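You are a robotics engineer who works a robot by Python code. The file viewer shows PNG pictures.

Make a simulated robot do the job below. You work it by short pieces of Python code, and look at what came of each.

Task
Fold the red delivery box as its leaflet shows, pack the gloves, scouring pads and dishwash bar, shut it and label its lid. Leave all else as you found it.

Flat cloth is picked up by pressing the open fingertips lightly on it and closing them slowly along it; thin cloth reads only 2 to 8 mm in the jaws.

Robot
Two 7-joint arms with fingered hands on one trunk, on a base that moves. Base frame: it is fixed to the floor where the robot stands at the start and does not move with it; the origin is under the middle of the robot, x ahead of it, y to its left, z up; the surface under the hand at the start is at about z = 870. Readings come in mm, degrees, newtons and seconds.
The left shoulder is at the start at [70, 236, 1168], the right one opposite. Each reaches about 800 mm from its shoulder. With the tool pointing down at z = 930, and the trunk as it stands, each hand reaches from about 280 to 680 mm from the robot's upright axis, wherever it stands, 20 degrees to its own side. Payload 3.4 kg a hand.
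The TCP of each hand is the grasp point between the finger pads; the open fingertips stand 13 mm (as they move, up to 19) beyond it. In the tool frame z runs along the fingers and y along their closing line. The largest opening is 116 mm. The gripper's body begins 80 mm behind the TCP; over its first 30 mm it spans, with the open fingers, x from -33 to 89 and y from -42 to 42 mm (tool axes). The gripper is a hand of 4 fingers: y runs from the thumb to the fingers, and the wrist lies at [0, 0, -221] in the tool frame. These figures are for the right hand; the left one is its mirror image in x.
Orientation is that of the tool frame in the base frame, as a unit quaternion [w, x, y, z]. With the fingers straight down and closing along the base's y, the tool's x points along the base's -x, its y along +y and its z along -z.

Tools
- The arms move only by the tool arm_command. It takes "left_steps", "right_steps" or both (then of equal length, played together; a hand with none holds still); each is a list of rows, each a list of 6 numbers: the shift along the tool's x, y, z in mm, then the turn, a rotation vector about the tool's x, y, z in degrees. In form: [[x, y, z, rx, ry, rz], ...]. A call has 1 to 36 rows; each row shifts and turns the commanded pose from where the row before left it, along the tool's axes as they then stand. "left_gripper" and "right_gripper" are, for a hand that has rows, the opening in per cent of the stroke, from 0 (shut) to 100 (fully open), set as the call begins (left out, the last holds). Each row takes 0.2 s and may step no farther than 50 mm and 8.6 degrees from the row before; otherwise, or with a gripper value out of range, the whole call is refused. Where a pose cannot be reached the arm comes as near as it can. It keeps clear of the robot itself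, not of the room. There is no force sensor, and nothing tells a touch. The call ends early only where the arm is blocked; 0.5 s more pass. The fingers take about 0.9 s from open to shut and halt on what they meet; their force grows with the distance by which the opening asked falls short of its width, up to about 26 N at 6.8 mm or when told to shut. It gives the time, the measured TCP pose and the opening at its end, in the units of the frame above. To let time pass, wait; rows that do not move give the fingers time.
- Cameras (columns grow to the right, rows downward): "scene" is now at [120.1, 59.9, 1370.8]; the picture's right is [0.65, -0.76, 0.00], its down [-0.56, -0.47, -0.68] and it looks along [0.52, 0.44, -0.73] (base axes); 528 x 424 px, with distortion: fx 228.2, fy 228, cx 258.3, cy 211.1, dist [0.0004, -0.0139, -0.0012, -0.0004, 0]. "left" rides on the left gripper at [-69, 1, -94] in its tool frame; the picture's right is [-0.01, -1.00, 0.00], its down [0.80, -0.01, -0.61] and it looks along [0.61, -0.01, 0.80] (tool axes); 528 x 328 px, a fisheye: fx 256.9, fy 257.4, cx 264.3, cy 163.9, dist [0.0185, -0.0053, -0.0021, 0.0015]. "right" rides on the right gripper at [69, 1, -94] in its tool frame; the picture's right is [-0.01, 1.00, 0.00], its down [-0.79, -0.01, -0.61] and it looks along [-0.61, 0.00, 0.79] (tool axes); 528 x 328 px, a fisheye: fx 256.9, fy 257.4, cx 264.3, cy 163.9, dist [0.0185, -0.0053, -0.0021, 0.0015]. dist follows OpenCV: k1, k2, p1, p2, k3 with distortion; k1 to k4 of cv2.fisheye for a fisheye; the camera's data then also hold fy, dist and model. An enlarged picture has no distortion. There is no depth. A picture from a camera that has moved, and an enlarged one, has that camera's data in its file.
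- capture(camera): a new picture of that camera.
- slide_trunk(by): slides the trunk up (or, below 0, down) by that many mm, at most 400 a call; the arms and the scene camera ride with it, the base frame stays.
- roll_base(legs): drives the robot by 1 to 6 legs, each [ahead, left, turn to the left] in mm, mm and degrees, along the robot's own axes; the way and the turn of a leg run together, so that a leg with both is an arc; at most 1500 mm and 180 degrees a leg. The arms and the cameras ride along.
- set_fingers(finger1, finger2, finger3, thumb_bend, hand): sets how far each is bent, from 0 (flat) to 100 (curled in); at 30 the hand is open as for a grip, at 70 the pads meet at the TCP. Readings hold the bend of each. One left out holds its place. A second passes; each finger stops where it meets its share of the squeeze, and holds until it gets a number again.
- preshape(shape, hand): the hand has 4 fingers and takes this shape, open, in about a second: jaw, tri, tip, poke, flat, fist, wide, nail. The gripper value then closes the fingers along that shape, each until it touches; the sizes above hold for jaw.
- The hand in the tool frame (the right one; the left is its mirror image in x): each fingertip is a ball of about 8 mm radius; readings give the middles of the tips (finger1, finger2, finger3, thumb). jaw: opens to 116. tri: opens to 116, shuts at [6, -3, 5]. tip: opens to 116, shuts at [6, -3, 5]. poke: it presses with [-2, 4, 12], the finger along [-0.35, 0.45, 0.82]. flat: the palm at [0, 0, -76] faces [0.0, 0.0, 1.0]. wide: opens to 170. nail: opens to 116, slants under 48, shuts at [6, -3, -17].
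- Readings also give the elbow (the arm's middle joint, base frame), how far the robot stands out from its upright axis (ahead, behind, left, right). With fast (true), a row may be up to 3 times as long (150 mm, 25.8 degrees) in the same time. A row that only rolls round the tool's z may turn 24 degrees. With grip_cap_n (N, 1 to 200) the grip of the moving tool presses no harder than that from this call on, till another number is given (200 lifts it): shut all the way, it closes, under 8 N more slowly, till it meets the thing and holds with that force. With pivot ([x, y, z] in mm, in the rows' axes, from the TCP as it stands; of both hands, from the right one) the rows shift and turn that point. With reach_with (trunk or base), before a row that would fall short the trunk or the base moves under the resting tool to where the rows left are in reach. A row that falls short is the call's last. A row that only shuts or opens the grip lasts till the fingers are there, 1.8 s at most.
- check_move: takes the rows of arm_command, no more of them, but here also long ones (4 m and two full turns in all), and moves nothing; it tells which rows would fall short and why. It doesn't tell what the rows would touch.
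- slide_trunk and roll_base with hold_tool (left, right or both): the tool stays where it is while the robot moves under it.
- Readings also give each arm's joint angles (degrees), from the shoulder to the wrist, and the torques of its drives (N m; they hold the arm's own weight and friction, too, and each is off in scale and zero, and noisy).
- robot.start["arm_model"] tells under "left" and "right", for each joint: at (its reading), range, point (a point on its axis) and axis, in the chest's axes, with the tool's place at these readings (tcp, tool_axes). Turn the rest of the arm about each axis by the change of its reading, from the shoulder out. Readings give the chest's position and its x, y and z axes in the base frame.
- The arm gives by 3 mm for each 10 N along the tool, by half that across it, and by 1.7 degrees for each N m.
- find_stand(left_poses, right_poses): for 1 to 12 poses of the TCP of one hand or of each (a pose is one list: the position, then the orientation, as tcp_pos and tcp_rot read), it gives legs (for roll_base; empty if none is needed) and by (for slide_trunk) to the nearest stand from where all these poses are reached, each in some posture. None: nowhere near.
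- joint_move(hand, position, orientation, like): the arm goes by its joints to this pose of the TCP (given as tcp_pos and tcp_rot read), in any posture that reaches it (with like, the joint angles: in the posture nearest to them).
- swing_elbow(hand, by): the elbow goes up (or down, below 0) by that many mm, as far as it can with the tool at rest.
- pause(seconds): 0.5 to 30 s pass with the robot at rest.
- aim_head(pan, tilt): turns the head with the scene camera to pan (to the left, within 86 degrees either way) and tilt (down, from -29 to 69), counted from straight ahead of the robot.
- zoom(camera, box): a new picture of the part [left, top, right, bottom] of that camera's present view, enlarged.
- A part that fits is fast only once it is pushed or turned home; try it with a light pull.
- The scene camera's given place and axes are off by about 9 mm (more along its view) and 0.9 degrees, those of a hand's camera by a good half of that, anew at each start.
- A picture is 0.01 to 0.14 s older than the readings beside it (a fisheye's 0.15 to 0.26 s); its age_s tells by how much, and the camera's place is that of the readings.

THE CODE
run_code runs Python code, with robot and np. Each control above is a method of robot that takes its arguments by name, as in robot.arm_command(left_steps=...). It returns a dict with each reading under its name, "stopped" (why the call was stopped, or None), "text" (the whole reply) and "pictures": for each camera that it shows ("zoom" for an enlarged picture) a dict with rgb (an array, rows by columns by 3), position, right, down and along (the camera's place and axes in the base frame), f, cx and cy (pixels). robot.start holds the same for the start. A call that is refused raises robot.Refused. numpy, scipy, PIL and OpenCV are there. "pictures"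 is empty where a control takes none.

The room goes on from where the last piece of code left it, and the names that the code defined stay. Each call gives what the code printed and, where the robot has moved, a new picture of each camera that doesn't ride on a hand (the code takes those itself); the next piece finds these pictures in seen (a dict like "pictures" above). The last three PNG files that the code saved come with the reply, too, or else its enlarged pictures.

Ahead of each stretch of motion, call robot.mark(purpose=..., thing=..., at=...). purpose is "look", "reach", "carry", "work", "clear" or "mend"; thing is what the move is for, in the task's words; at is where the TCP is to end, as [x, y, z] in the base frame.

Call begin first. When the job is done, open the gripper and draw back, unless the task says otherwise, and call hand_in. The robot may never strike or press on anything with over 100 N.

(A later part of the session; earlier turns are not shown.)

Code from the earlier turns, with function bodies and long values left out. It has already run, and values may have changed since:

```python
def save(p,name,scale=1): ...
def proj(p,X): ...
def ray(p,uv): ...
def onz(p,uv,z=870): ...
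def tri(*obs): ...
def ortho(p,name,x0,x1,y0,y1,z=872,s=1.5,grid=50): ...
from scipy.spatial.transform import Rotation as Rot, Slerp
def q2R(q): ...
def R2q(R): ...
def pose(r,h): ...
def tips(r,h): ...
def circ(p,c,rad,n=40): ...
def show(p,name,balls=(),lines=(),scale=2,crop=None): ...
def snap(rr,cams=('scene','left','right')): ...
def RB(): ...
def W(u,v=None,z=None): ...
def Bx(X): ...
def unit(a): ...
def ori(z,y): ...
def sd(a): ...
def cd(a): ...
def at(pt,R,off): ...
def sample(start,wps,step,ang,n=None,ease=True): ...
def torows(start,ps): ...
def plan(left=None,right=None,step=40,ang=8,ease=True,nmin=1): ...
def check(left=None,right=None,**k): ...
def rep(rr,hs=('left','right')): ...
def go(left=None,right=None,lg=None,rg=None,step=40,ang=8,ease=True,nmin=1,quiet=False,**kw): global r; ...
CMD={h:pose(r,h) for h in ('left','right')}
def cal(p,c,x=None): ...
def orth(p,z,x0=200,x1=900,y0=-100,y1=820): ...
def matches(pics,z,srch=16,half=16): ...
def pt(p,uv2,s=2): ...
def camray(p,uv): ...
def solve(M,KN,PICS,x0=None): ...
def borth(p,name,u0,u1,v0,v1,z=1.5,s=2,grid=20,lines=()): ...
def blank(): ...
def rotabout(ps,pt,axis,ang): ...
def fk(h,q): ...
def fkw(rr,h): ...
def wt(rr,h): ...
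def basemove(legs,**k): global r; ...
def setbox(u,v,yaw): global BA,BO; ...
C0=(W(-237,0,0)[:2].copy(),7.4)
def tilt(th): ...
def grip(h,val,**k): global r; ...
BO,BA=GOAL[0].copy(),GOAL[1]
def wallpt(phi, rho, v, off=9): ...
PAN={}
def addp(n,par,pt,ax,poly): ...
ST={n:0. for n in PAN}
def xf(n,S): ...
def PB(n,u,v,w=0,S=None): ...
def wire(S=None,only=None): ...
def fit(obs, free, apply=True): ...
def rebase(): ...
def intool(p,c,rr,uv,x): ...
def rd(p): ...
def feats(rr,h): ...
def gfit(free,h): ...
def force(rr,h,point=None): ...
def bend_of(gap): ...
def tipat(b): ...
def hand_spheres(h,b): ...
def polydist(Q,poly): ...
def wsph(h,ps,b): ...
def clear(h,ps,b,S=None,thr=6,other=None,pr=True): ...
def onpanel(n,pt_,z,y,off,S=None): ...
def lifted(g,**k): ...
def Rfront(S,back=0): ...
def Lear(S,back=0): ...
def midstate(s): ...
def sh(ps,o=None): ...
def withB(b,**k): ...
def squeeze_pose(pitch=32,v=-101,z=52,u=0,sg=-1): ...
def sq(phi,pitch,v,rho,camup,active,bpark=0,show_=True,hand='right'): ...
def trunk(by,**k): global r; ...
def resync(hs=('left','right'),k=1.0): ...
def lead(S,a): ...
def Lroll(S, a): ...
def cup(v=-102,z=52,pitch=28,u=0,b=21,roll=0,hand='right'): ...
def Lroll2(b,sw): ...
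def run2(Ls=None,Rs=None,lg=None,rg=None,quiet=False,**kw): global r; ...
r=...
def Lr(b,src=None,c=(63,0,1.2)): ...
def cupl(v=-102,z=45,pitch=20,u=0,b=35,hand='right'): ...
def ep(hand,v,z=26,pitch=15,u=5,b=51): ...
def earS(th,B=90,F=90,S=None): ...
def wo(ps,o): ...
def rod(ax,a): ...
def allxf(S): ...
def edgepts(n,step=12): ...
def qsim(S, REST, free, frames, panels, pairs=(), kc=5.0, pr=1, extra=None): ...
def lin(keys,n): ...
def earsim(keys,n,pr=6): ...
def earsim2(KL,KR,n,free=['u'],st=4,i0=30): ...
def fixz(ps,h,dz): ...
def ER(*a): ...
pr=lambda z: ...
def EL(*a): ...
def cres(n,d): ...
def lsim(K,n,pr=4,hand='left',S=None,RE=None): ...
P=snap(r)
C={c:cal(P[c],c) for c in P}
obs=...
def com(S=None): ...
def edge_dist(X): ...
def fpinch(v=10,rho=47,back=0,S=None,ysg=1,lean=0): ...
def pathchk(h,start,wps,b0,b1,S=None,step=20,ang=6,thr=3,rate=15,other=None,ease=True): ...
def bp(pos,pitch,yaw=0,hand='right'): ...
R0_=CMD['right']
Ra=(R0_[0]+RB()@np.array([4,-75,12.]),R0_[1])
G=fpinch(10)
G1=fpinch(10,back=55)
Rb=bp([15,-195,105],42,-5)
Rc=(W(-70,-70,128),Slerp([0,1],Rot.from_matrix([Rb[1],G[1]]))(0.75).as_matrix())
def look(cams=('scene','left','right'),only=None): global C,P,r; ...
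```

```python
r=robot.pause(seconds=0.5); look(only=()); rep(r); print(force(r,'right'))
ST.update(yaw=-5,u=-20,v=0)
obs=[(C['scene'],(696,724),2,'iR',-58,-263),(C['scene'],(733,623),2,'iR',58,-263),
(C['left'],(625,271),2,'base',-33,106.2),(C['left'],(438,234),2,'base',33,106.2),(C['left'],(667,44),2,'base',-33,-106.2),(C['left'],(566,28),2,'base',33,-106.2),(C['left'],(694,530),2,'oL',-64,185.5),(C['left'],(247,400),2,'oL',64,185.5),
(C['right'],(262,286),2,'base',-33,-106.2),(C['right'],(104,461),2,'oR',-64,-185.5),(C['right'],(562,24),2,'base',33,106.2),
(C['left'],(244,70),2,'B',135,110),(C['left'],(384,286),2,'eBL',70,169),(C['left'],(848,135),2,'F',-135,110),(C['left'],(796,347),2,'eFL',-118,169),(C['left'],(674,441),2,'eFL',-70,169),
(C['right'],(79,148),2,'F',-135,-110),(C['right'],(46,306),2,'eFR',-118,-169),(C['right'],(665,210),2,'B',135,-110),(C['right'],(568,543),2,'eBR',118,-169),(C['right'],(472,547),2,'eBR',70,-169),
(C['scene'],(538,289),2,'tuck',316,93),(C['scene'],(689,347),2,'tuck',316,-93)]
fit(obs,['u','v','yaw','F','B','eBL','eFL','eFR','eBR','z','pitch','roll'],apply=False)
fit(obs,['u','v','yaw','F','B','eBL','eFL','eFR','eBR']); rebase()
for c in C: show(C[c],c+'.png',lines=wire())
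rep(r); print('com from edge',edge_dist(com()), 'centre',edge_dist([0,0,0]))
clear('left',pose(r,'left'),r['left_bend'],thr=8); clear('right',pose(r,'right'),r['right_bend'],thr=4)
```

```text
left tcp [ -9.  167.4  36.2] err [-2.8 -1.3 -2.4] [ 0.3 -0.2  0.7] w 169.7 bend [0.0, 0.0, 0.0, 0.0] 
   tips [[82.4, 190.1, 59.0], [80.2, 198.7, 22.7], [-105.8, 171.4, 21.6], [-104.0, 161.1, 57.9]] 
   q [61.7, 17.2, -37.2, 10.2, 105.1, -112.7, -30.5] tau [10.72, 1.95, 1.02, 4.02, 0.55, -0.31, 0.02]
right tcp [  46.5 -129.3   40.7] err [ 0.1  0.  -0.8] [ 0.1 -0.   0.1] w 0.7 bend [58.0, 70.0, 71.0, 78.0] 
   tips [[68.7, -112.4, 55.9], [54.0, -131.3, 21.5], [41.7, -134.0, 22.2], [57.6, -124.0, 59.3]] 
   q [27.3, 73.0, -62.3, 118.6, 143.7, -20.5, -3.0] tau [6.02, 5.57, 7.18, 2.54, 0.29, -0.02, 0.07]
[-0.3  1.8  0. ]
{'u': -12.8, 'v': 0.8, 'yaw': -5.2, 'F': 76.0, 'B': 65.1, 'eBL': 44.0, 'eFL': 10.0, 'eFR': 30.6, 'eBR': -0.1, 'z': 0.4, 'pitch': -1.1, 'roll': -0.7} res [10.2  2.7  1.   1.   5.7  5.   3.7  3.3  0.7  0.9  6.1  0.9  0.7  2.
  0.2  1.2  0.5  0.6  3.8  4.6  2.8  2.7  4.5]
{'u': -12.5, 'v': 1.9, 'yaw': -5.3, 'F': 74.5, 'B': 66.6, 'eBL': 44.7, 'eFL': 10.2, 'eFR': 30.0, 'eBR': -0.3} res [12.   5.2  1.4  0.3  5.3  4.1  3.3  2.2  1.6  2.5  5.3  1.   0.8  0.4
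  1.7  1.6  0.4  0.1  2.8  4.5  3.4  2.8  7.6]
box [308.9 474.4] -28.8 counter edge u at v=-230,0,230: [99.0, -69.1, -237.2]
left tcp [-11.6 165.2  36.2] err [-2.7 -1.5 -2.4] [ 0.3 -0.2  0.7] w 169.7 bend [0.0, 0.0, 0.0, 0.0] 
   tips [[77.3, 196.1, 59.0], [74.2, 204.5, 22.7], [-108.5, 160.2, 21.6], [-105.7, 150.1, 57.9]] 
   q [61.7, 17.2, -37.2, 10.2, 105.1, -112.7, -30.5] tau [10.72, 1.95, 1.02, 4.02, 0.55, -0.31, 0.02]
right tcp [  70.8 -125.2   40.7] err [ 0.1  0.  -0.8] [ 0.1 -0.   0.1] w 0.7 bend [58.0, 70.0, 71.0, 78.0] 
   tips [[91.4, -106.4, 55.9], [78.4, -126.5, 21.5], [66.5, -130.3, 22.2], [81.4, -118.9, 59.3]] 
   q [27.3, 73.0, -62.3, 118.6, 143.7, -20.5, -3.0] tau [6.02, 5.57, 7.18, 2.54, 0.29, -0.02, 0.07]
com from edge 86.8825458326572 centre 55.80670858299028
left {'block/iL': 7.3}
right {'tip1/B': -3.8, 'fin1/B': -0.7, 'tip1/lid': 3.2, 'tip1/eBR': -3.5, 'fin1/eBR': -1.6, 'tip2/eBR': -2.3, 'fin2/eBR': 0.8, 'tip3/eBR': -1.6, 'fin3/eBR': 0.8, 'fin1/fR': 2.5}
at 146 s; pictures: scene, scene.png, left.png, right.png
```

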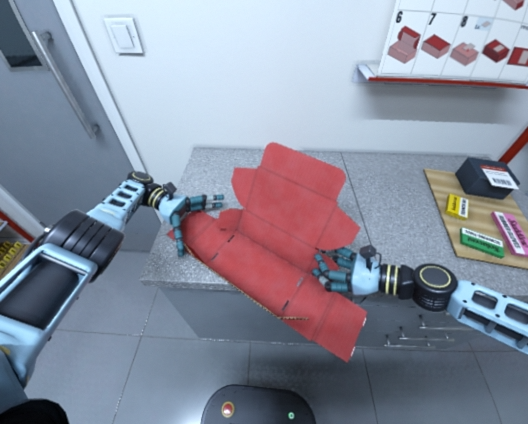

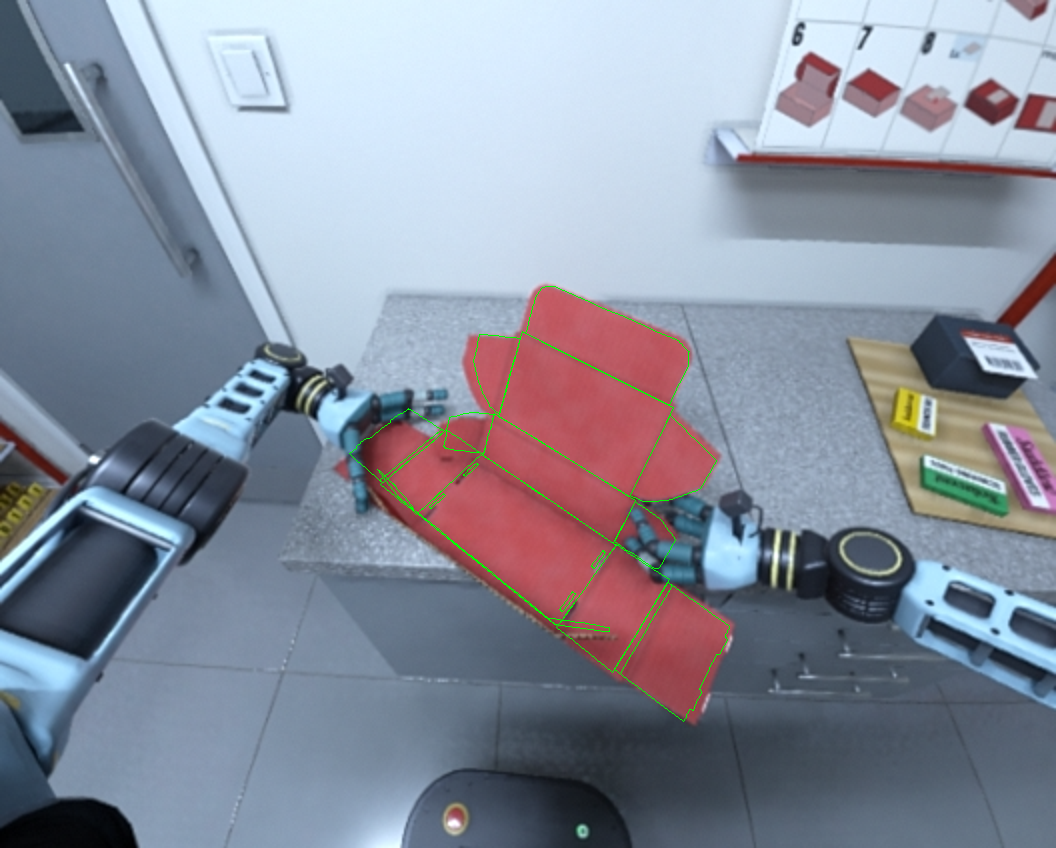

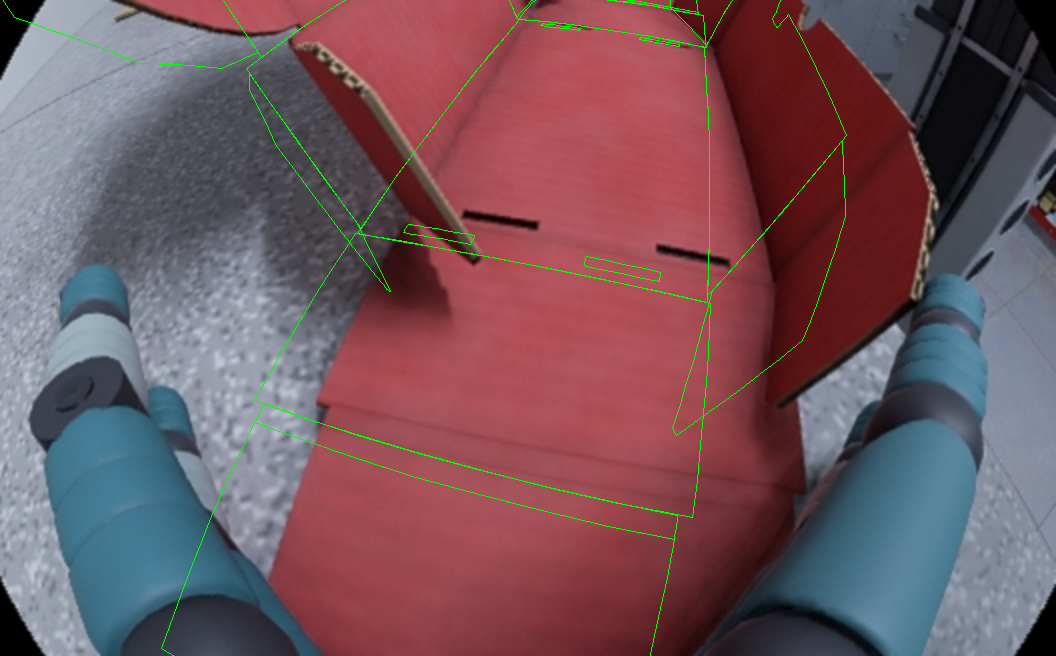

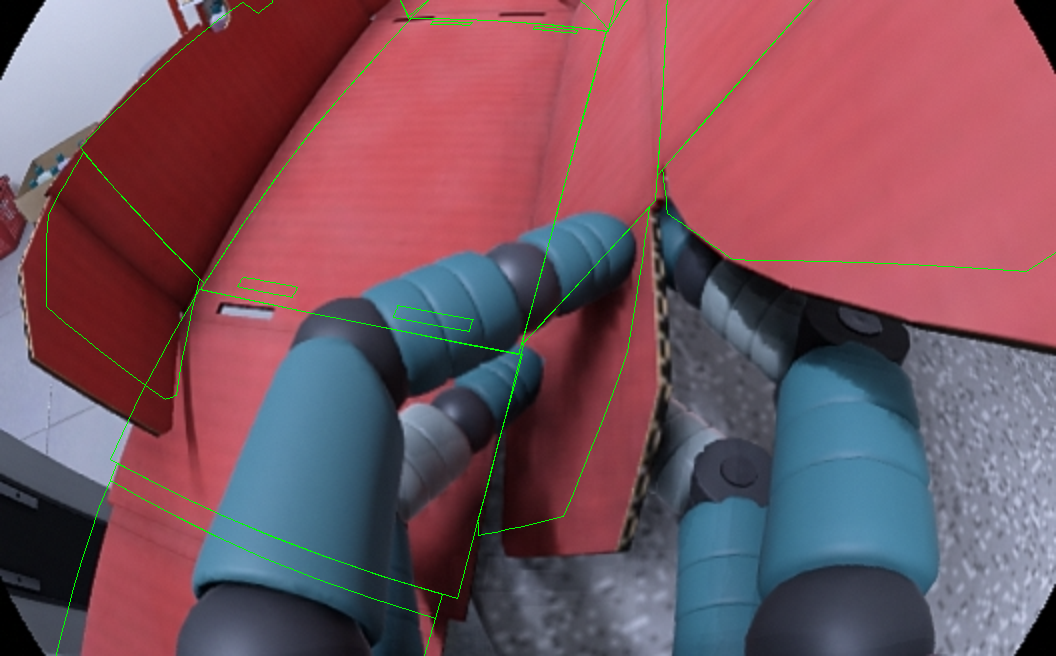

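```python
look(only=())
```

```text
at 146 s; pictures: scene.png, left.png, right.png
```

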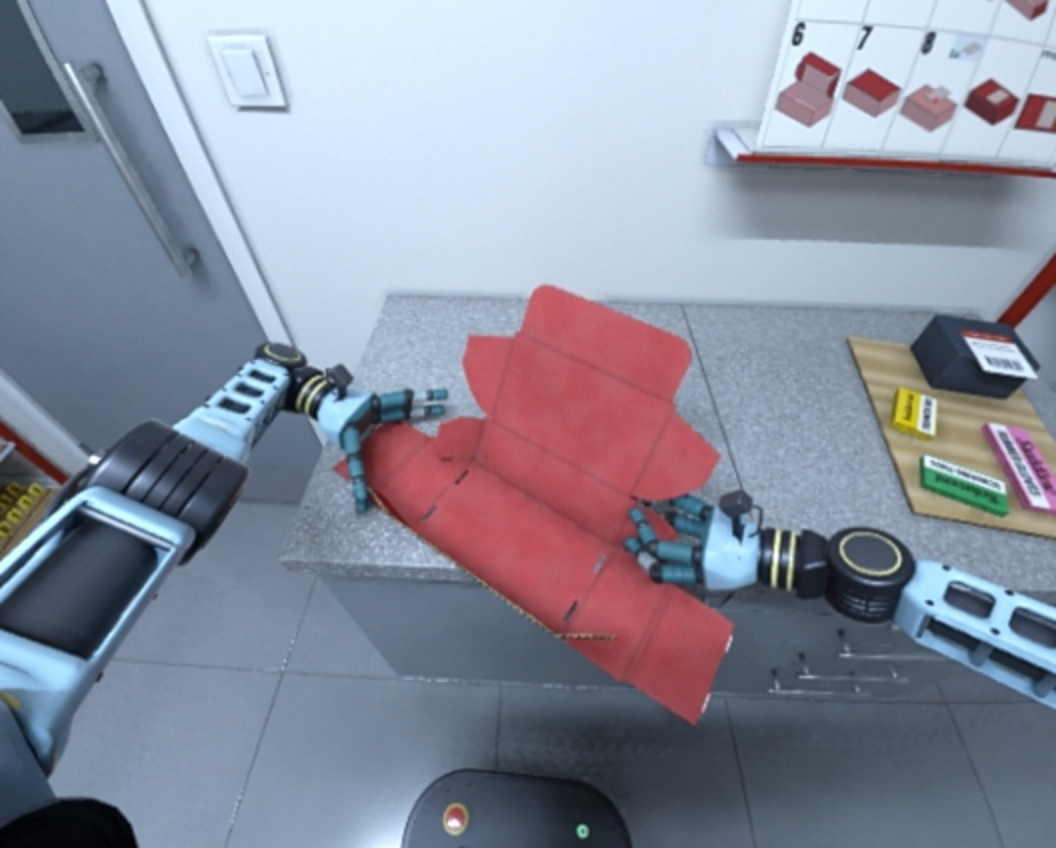

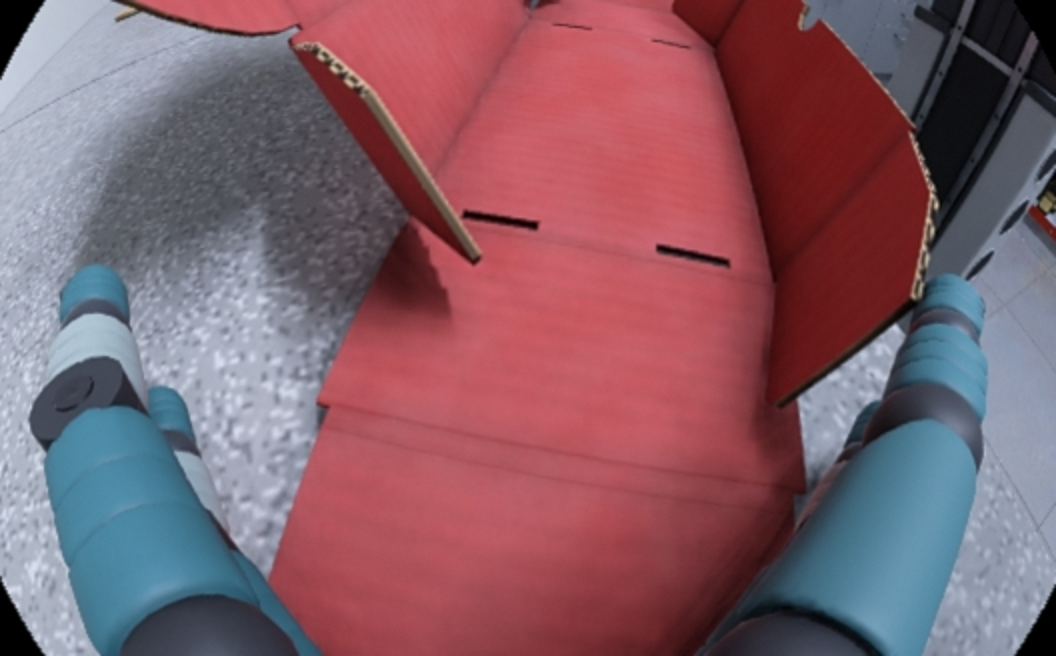

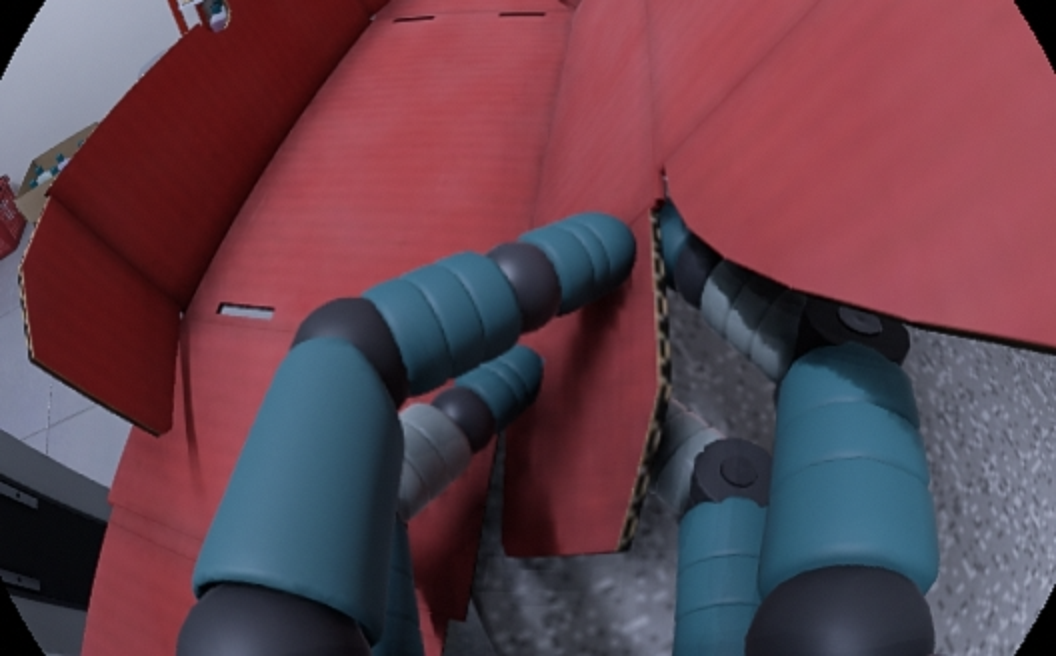

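```python
obs=[(C['scene'],(696,724),2,'iR',-58,-263),(C['scene'],(733,623),2,'iR',58,-263),(C['scene'],(334,469),2,'iL',-58,263),
(C['left'],(693,256),2,'base',-33,106.2),(C['left'],(501,220),2,'base',33,106.2),(C['left'],(671,44),2,'base',-33,-106.2),(C['left'],(573,27),2,'base',33,-106.2),(C['left'],(806,493),2,'oL',-64,185.5),(C['left'],(317,403),2,'oL',64,185.5),
(C['right'],(246,311),2,'base',-33,-106.2),(C['right'],(109,500),2,'oR',-64,-185.5),(C['right'],(521,14),2,'base',33,106.2),(C['right'],(414,19),2,'base',-33,106.2),(C['right'],(466,619),2,'oR',64,-185.5),
(C['left'],(291,39),2,'B',135,110),(C['left'],(478,261),2,'eBL',70,169),(C['left'],(913,128),2,'F',-135,110),(C['left'],(917,296),2,'eFL',-118,169),(C['left'],(779,406),2,'eFL',-70,169),
(C['right'],(48,194),2,'F',-135,-110),(C['right'],(31,359),2,'eFR',-118,-169),(C['right'],(657,206),2,'B',135,-110),(C['right'],(624,549),2,'eBR',118,-169),(C['right'],(507,553),2,'eBR',70,-169),
(C['scene'],(538,289),2,'tuck',316,93),(C['scene'],(689,347),2,'tuck',316,-93)]
fit(obs,['u','v','yaw','F','B','eBL','eFL','eFR','eBR','z','pitch','roll']); rebase()
for c in C: show(C[c],c+'.png',lines=wire())
rep(r); print('com from edge',edge_dist(com()), 'centre',edge_dist([0,0,0]))
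clear('left',pose(r,'left'),r['left_bend'],thr=8); clear('right',pose(r,'right'),r['right_bend'],thr=4)
print([PB('base',a,b).round(1) for a in(-63,63) for b in (-113,113)])
```

```text
{'u': -13.6, 'v': -7.3, 'yaw': 4.5, 'F': 74.9, 'B': 59.6, 'eBL': 44.4, 'eFL': 11.1, 'eFR': 29.3, 'eBR': -8.4, 'z': 2.6, 'pitch': -3.2, 'roll': 1.8} res [1.9 0.5 1.9 1.8 0.7 3.4 3.4 3.5 2.3 0.8 1.9 3.6 3.  4.1 1.3 2.2 0.8 0.6
 0.8 0.5 0.9 1.3 3.  2.  0.7 6.8]
box [293.6 474.6] -24.3 counter edge u at v=-230,0,230: [94.3, -47.7, -189.7]
left tcp [ 15.4 171.8  36.2] err [-2.8 -1.3 -2.4] [ 0.3 -0.2  0.7] w 169.7 bend [0.0, 0.0, 0.0, 0.0] 
   tips [[106.4, 195.7, 59.0], [104.0, 204.3, 22.7], [-81.6, 174.4, 21.6], [-79.6, 164.1, 57.9]] 
   q [61.7, 17.2, -37.2, 10.2, 105.1, -112.7, -30.5] tau [10.72, 1.95, 1.02, 4.02, 0.55, -0.31, 0.02]
right tcp [  74.9 -124.1   40.7] err [ 0.1  0.  -0.8] [ 0.1 -0.   0.1] w 0.7 bend [58.0, 70.0, 71.0, 78.0] 
   tips [[96.9, -107.0, 55.9], [82.4, -126.0, 21.5], [70.2, -128.9, 22.2], [86.0, -118.6, 59.3]] 
   q [27.3, 73.0, -62.3, 118.6, 143.7, -20.5, -3.0] tau [6.02, 5.57, 7.18, 2.54, 0.29, -0.02, 0.07]
com from edge 75.11372296355702 centre 40.56718039945723
left {'tip4/eFL': -1.3, 'fin4/eFL': -4.6, 'prox2/iL': 7.6, 'block/iL': 0.2}
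right {'tip1/B': -2.1, 'fin1/B': -0.1, 'tip1/lid': 3.6, 'tip1/eBR': -1.6, 'fin1/eBR': -1.3, 'tip2/eBR': -1.6, 'fin2/eBR': -0.1, 'tip3/eBR': -2.3, 'fin3/eBR': 1.6, 'fin1/fR': 2.6}
[array([ -62.7, -112.9,   -3.2]), array([-63.1, 112.9,   3.8]), array([  63.1, -112.9,    3.8]), array([ 62.7, 112.9,  10.7])]
at 146 s; pictures: scene.png, left.png, right.png
```

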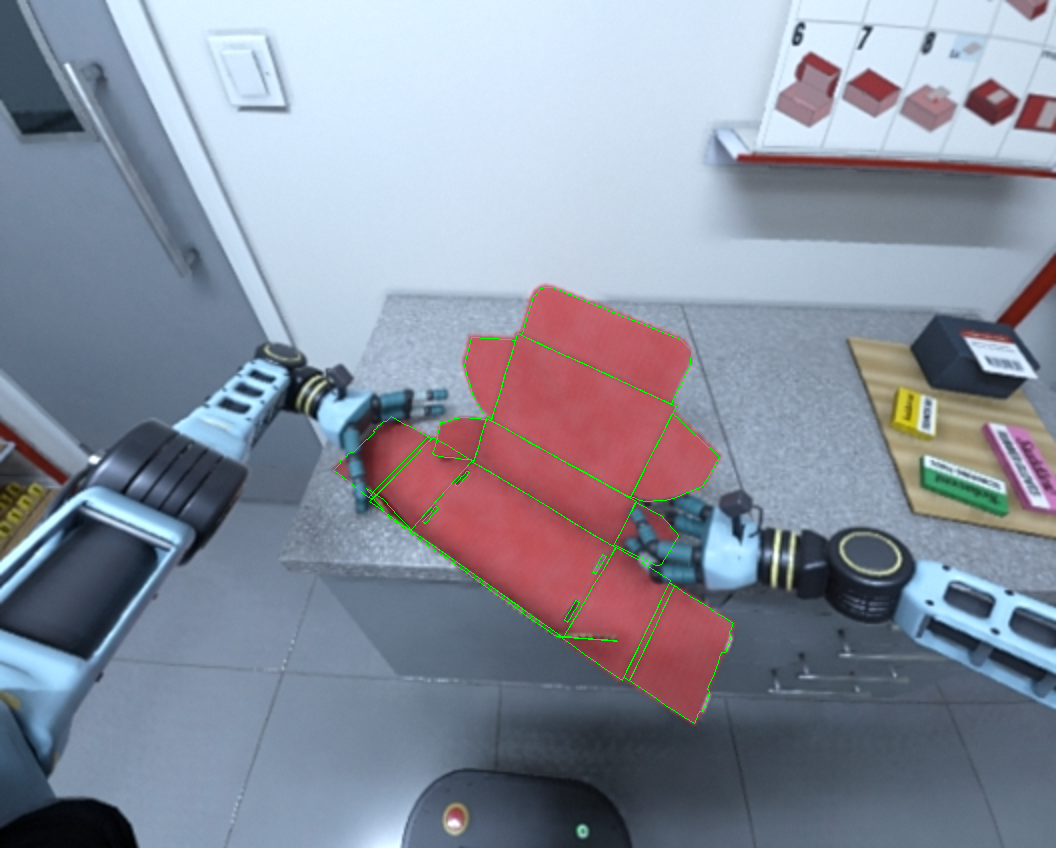

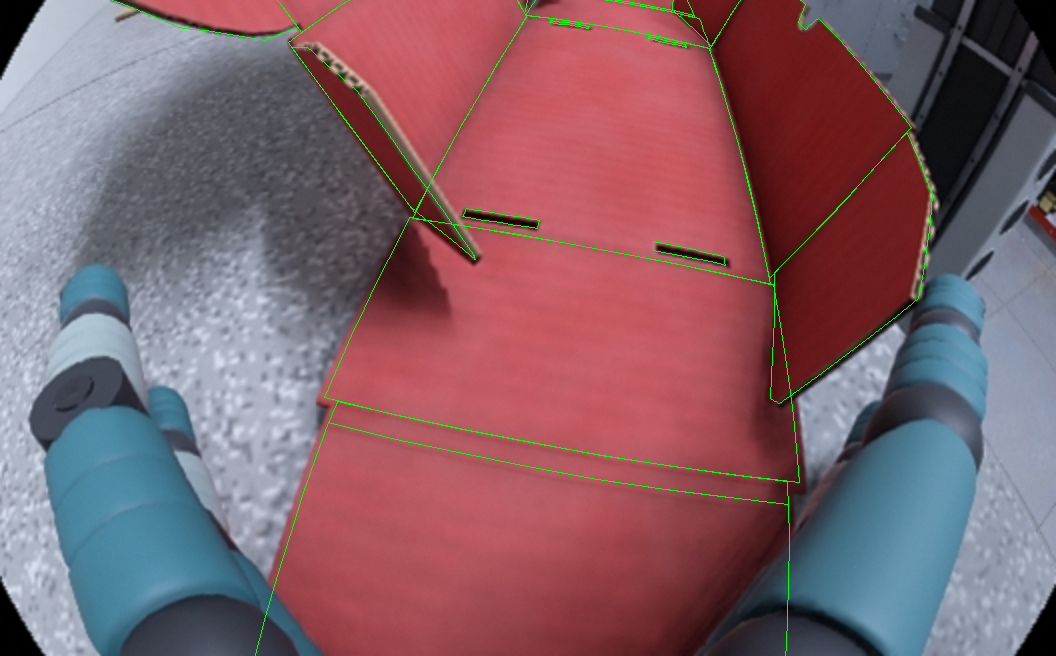

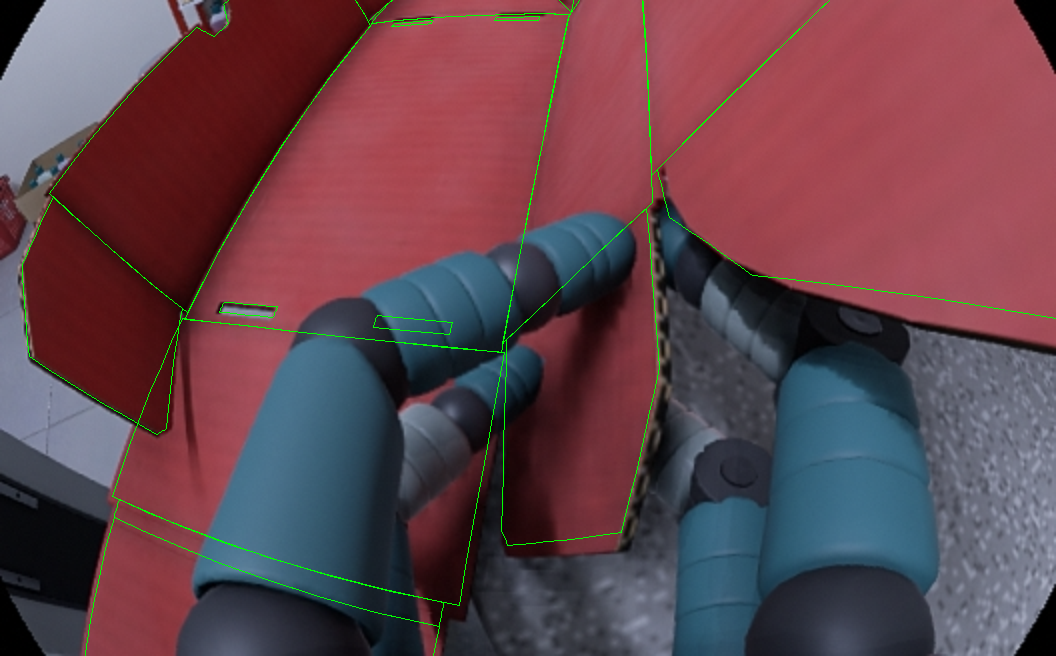

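```python
def rigid(ps,o0,a0,o1,a1,extra=0):
    Q=Rot.from_euler('z',a1-a0,degrees=True).as_matrix(); p=Q@(ps[0]-np.r_[o0,0])+np.r_[o1,0]
    return (p,Rot.from_euler('z',a1-a0+extra,degrees=True).as_matrix()@ps[1])
ne=np.array([cd(C0[1]),sd(C0[1])]); te=np.array([-ne[1],ne[0]])
def centre_for(d,y): # centre at distance d from the edge, world y
    p=np.array(C0[0])+ne*d; return p+te*(y-p[1])/te[1]
o1=centre_for(74,455); a1=-8; print(o1)
Rs=[];Ls=[]
for f in (0.5,1.0):
    oo=np.array(BO)*(1-f)+o1*f; aa=BA*(1-f)+a1*f
    Rs.append(rigid(CMD['right'],BO,BA,oo,aa,-8*f))
    Ls.append(rigid((CMD['left'][0]+RB()@np.array([-8*f,50*f,22*f]),CMD['left'][1]),BO,BA,oo,aa))
Rs[-1]=(Rs[-1][0]+[0,0,-2],Rs[-1][1])
print([np.round(q[0]) for q in Rs],[np.round(q[0]) for q in Ls])
o=check(left=Ls,right=Rs,step=12,ang=3)
if 'short' not in o['text']:
    robot.mark(purpose='mend',thing='red delivery box (steer it back onto the counter)',at=[float(x) for x in Rs[-1][0]])
    go(left=Ls,right=Rs,step=14,ang=3)
    ST.update(u=0,v=0,yaw=0,z=0,pitch=0,roll=0,eBR=0); BO=o1.copy(); BA=float(a1)
    look()
```

```text
[329.81299581 455.        ]
[array([349., 325., 913.]), array([387., 322., 911.])] [array([380., 651., 921.]), array([371., 674., 932.])]
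8 rows: every row is in reach
left fingertips at the last pose, as now bent (base frame): [[460.0, 685.0, 953.0], [459.0, 695.0, 917.0], [271.0, 691.0, 916.0], [271.0, 681.0, 953.0]]
right fingertips at the last pose, as now bent (base frame): [[412.0, 332.0, 925.0], [393.0, 318.0, 890.0], [380.0, 318.0, 891.0], [397.0, 323.0, 929.0]]
t 148.3 rows 7
left tcp [-16.3 212.3  59.3] err [-4.6 -1.7 -1.3] [ 0.1 -0.4  0.5] w 169.7 bend [0.0, 0.0, 0.0, 0.0] 
   tips [[64.4, 260.7, 82.2], [59.9, 268.2, 45.8], [-110.1, 187.9, 44.4], [-105.5, 178.7, 80.8]] 
   q [35.8, 39.8, -25.8, 57.9, 119.7, -95.9, -6.8] tau [8.43, 7.62, 4.01, 5.0, 0.67, -0.1, 0.11]
right tcp [ 146.7 -100.6   37.9] err [-1.   0.5 -1.6] [-0.2  0.   0.1] w 0.0 bend [58.0, 70.0, 71.0, 77.0] 
   tips [[166.0, -80.4, 53.0], [154.4, -101.5, 18.7], [142.7, -106.1, 19.4], [156.9, -93.5, 56.5]] 
   q [39.3, 59.6, -62.0, 94.4, 139.8, -43.1, 0.1] tau [8.57, 5.47, 7.08, 1.28, 0.18, 0.2, 0.06]
at 148 s; pictures: scene, scene.png, left.png, right.png
```

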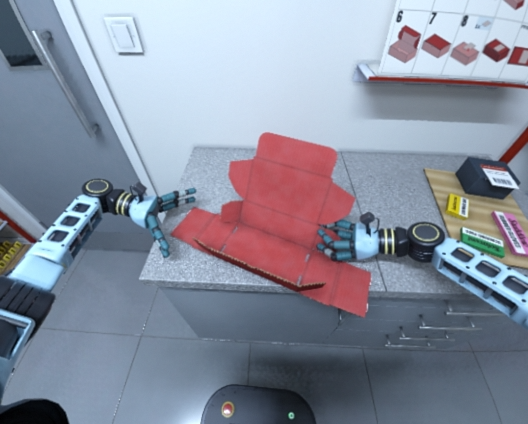

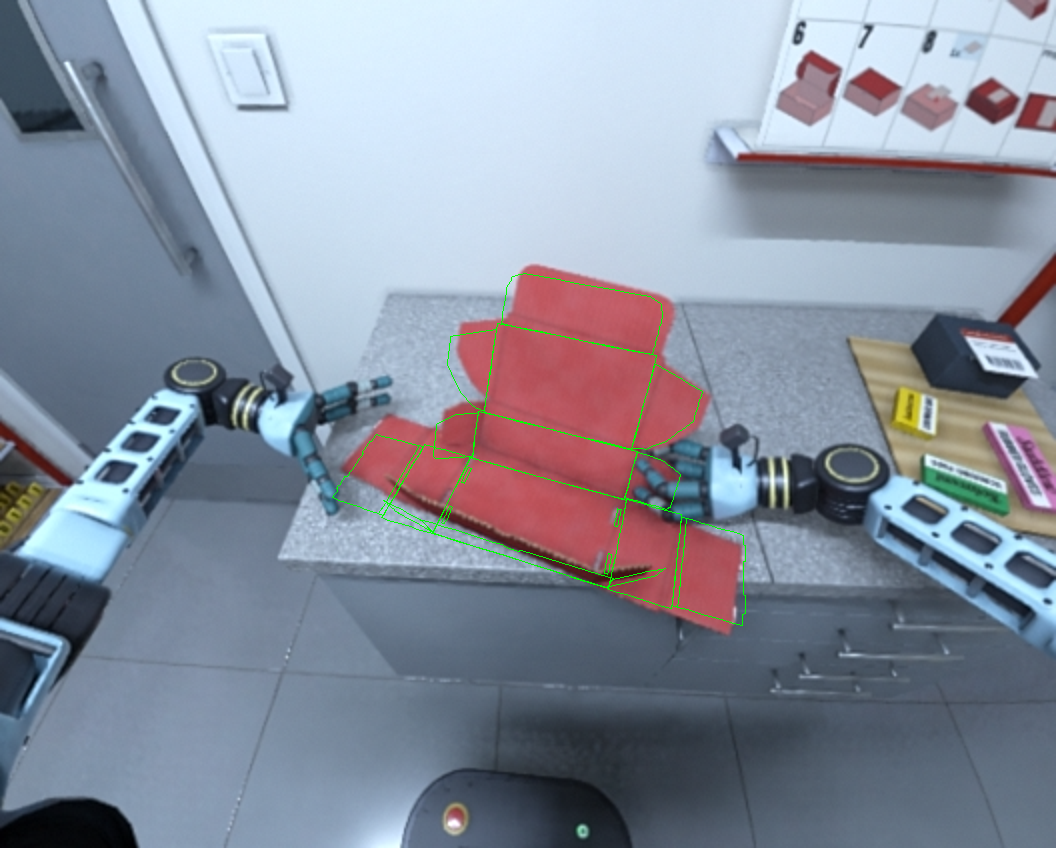

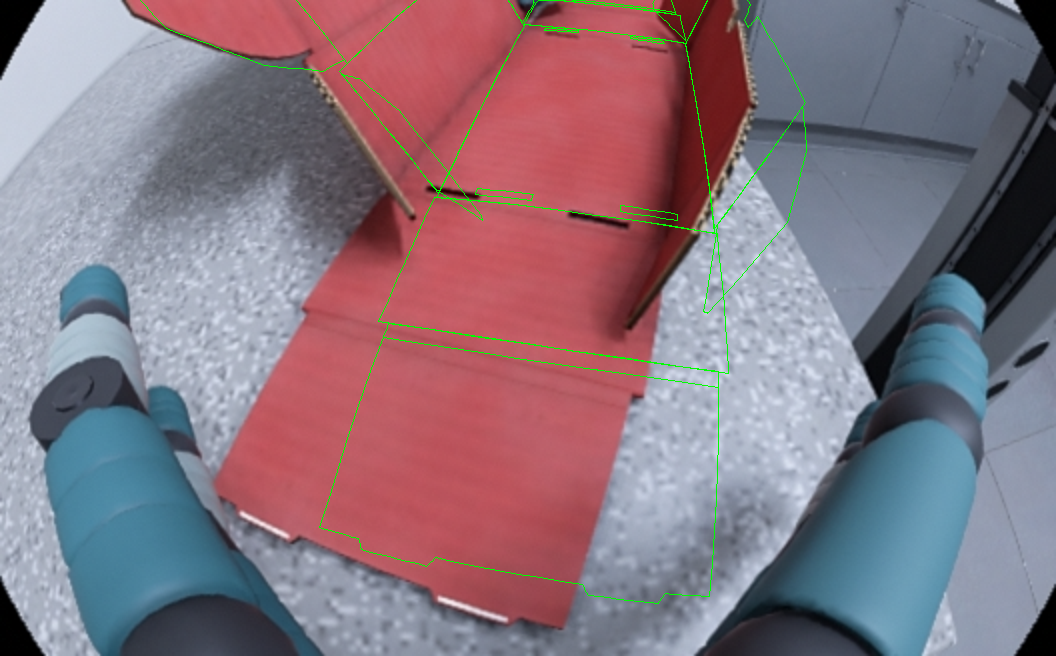

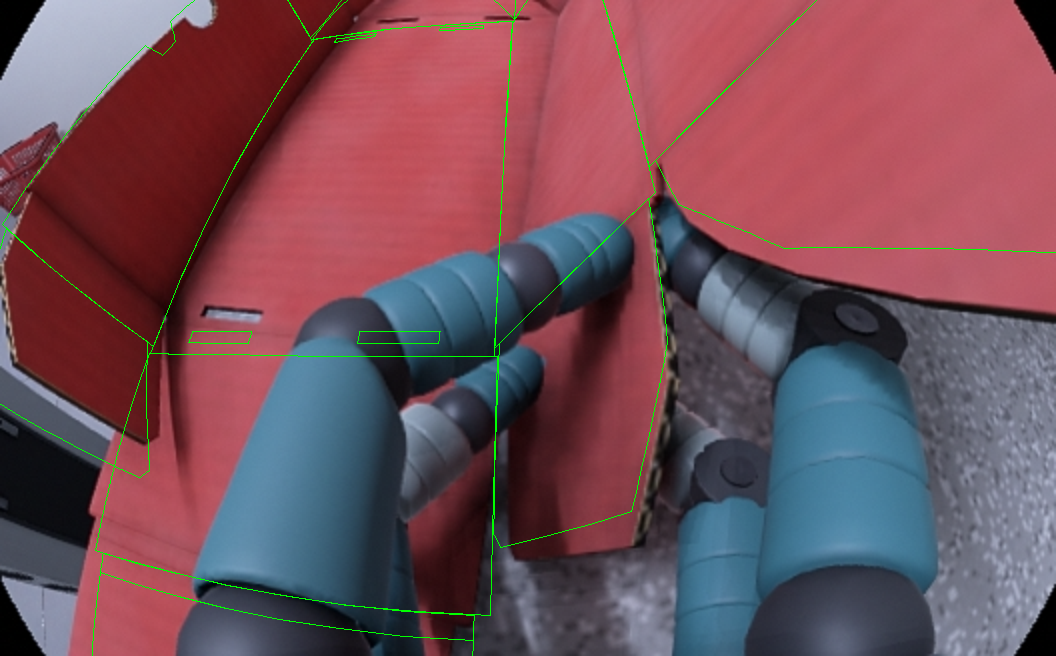

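```python
ST.update(u=10,v=5,yaw=-5)
obs=[(C['scene'],(730,632),2,'iR',-58,-263),(C['scene'],(741,543),2,'iR',58,-263),(C['scene'],(341,467),2,'iL',-58,263),(C['scene'],(388,415),2,'iL',58,263),
(C['left'],(598,220),2,'base',-33,106.2),(C['left'],(453,193),2,'base',33,106.2),(C['left'],(649,48),2,'base',-33,-106.2),(C['left'],(562,35),2,'base',33,-106.2),(C['left'],(643,398),2,'oL',-64,185.5),(C['left'],(302,309),2,'oL',64,185.5),(C['left'],(564,630),2,'iL',-58,263),(C['left'],(214,494),2,'iL',58,263),
(C['right'],(232,315),2,'base',-33,-106.2),(C['right'],(90,514),2,'oR',-64,-185.5),(C['right'],(506,18),2,'base',33,106.2),(C['right'],(398,21),2,'base',-33,106.2),
(C['left'],(310,64),2,'B',135,110),(C['left'],(413,217),2,'eBL',70,169),(C['left'],(753,106),2,'F',-135,110),(C['left'],(697,236),2,'eFL',-118,169),(C['left'],(628,328),2,'eFL',-70,169),
(C['right'],(30,190),2,'F',-135,-110),(C['right'],(15,366),2,'eFR',-118,-169),(C['right'],(656,201),2,'B',135,-110),(C['right'],(638,545),2,'eBR',118,-169),(C['right'],(514,557),2,'eBR',70,-169),
(C['scene'],(524,268),2,'tuck',316,93),(C['scene'],(672,303),2,'tuck',316,-93)]
fit(obs,['u','v','yaw','F','B','eBL','eFL','eFR','eBR','z','pitch','roll']); rebase()
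for c in C: show(C[c],c+'.png',lines=wire())
print([PB('base',a,b).round(1) for a in(-63,63) for b in (-113,113)]); rep(r)
G=fpinch(45); G1=fpinch(45,back=50)
L0=CMD['left']; Lb=bp([-45,175,135],45,0,'left')
pathchk('left',L0,[Lb,G1,G],0,55,thr=8,other=('right',CMD['right'],70),rate=10)
o=check(left=[Lb,G1,G])
```

```text
{'u': 13.0, 'v': 7.2, 'yaw': -5.8, 'F': 75.1, 'B': 61.6, 'eBL': 45.7, 'eFL': 9.6, 'eFR': 28.1, 'eBR': -8.5, 'z': 0.2, 'pitch': -0.3, 'roll': 0.4} res [2.6 1.8 6.2 0.1 1.7 0.9 4.5 3.9 2.8 1.6 2.3 1.  1.6 3.6 4.  3.3 4.8 2.6
 0.7 0.7 0.3 0.8 1.7 1.3 3.9 3.  3.  5. ]
box [343.6 460.3] -13.8 counter edge u at v=-230,0,230: [-5.7, -94.8, -183.9]
[array([ -63. , -113. ,    0.3]), array([-63. , 113. ,   1.7]), array([  63., -113.,    1.]), array([ 63. , 113. ,   2.4])]
left tcp [-29.4 213.7  59.3] err [-4.8 -0.9 -1.3] [ 0.  -0.4  0.5] w 169.7 bend [0.0, 0.0, 0.0, 0.0] 
   tips [[58.9, 246.5, 82.2], [55.8, 254.7, 45.8], [-126.0, 206.7, 44.4], [-123.2, 196.9, 80.8]] 
   q [35.8, 39.8, -25.8, 57.9, 119.7, -95.9, -6.8] tau [8.43, 7.62, 4.01, 5.0, 0.67, -0.1, 0.11]
right tcp [  73.9 -123.8   37.9] err [-0.9  0.7 -1.6] [-0.1  0.1  0.1] w 0.0 bend [58.0, 70.0, 71.0, 77.0] 
   tips [[96.5, -107.4, 53.0], [81.2, -126.0, 18.7], [68.9, -128.4, 19.4], [85.2, -118.6, 56.5]] 
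   q [39.3, 59.6, -62.0, 94.4, 139.8, -43.1, 0.1] tau [8.57, 5.47, 7.08, 1.28, 0.18, 0.2, 0.06]
left 20 rows {}
14 rows: every row is in reach
left fingertips at the last pose, as now bent (base frame): [[357.0, 482.0, 959.0], [365.0, 520.0, 958.0], [188.0, 562.0, 909.0], [179.0, 525.0, 909.0]]
at 148 s; pictures: scene, scene.png, left.png, right.png
```

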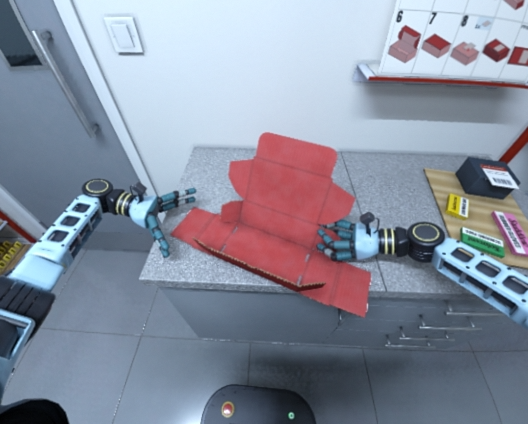

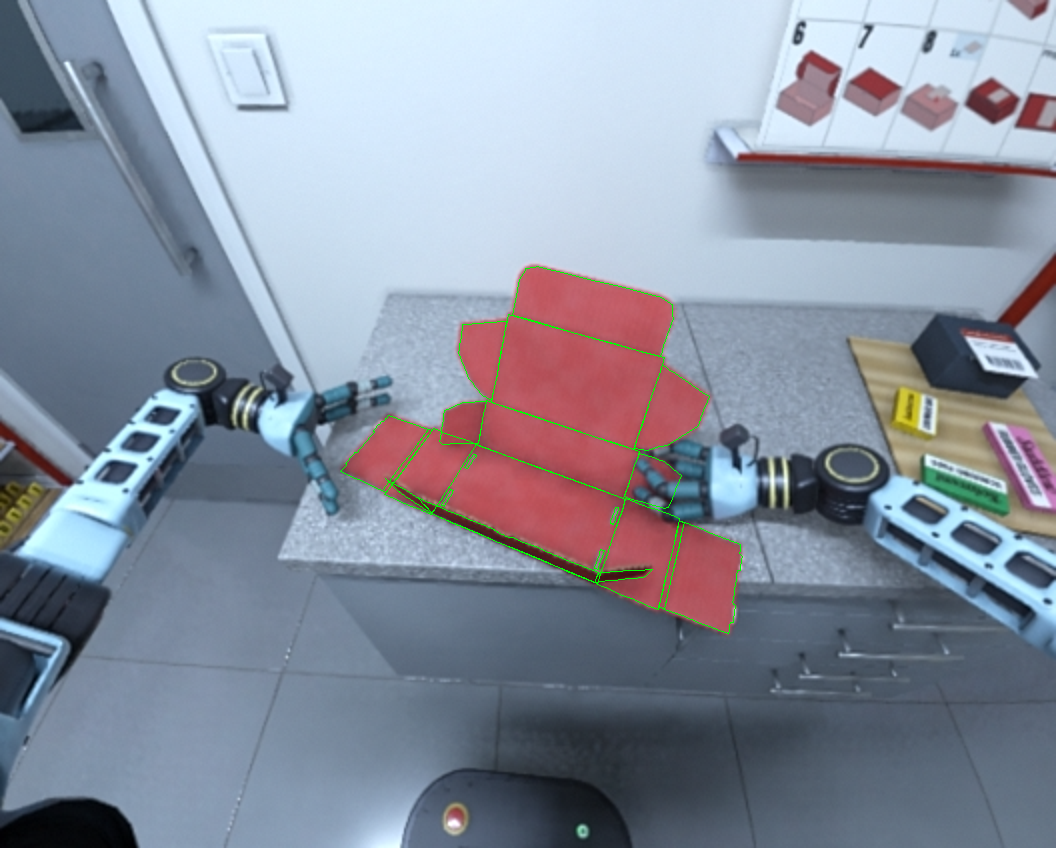

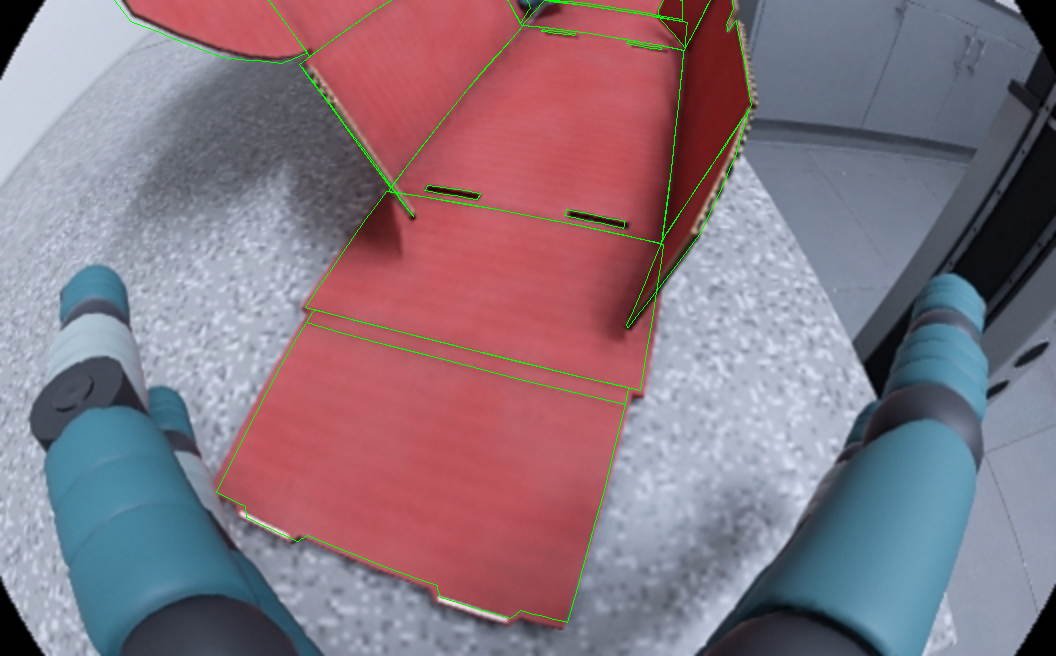

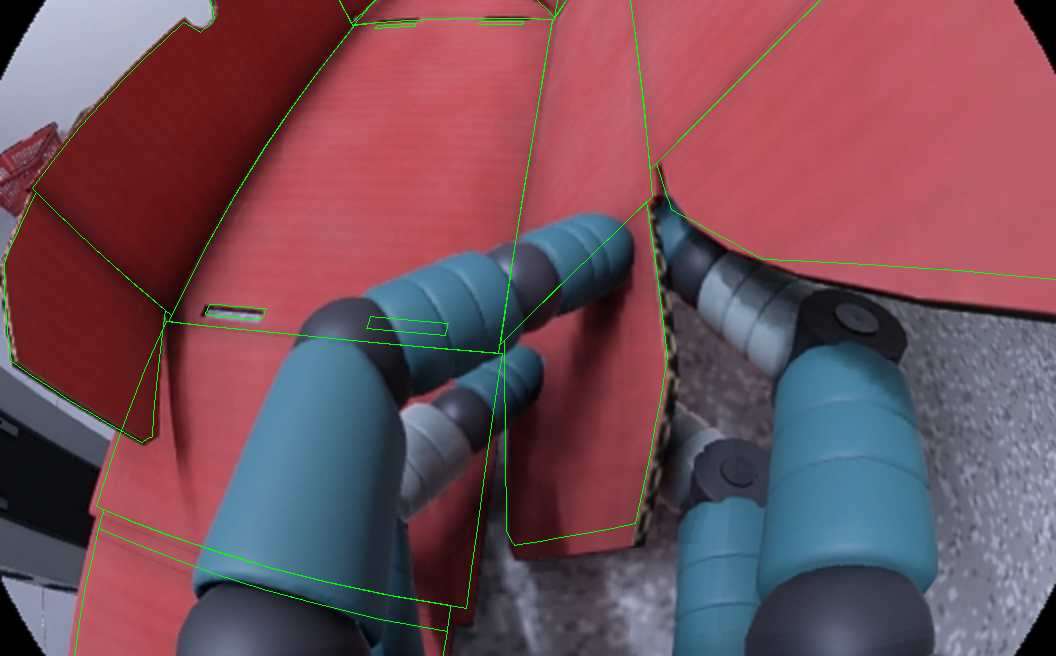

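```python
ST.update(z=0,pitch=0,roll=0); G=fpinch(45); G1=fpinch(45,back=48)
robot.mark(purpose='reach',thing='front wall of the red delivery box',at=[float(x) for x in G[0]])
go(left=[Lb,G1],lg=27,step=32,ang=8)
look(('scene','left'))
```

```text
t 151.2 rows 12
left tcp [-93.   45.1  96.5] err [-4.3  0.1 -1.3] [ 0.4 -0.4  0.2] w 45.5 bend [54.0, 54.0, 54.0, 54.0] 
   tips [[-61.5, 25.6, 100.0], [-62.2, 64.2, 99.9], [-121.7, 63.8, 83.1], [-122.0, 26.3, 83.5]] 
   q [55.7, 38.5, -61.1, 131.3, 58.8, -104.0, 59.2] tau [7.53, 0.41, 4.72, 2.32, -0.12, 0.06, 0.09]
at 151 s; pictures: scene, scene.png, left.png
```

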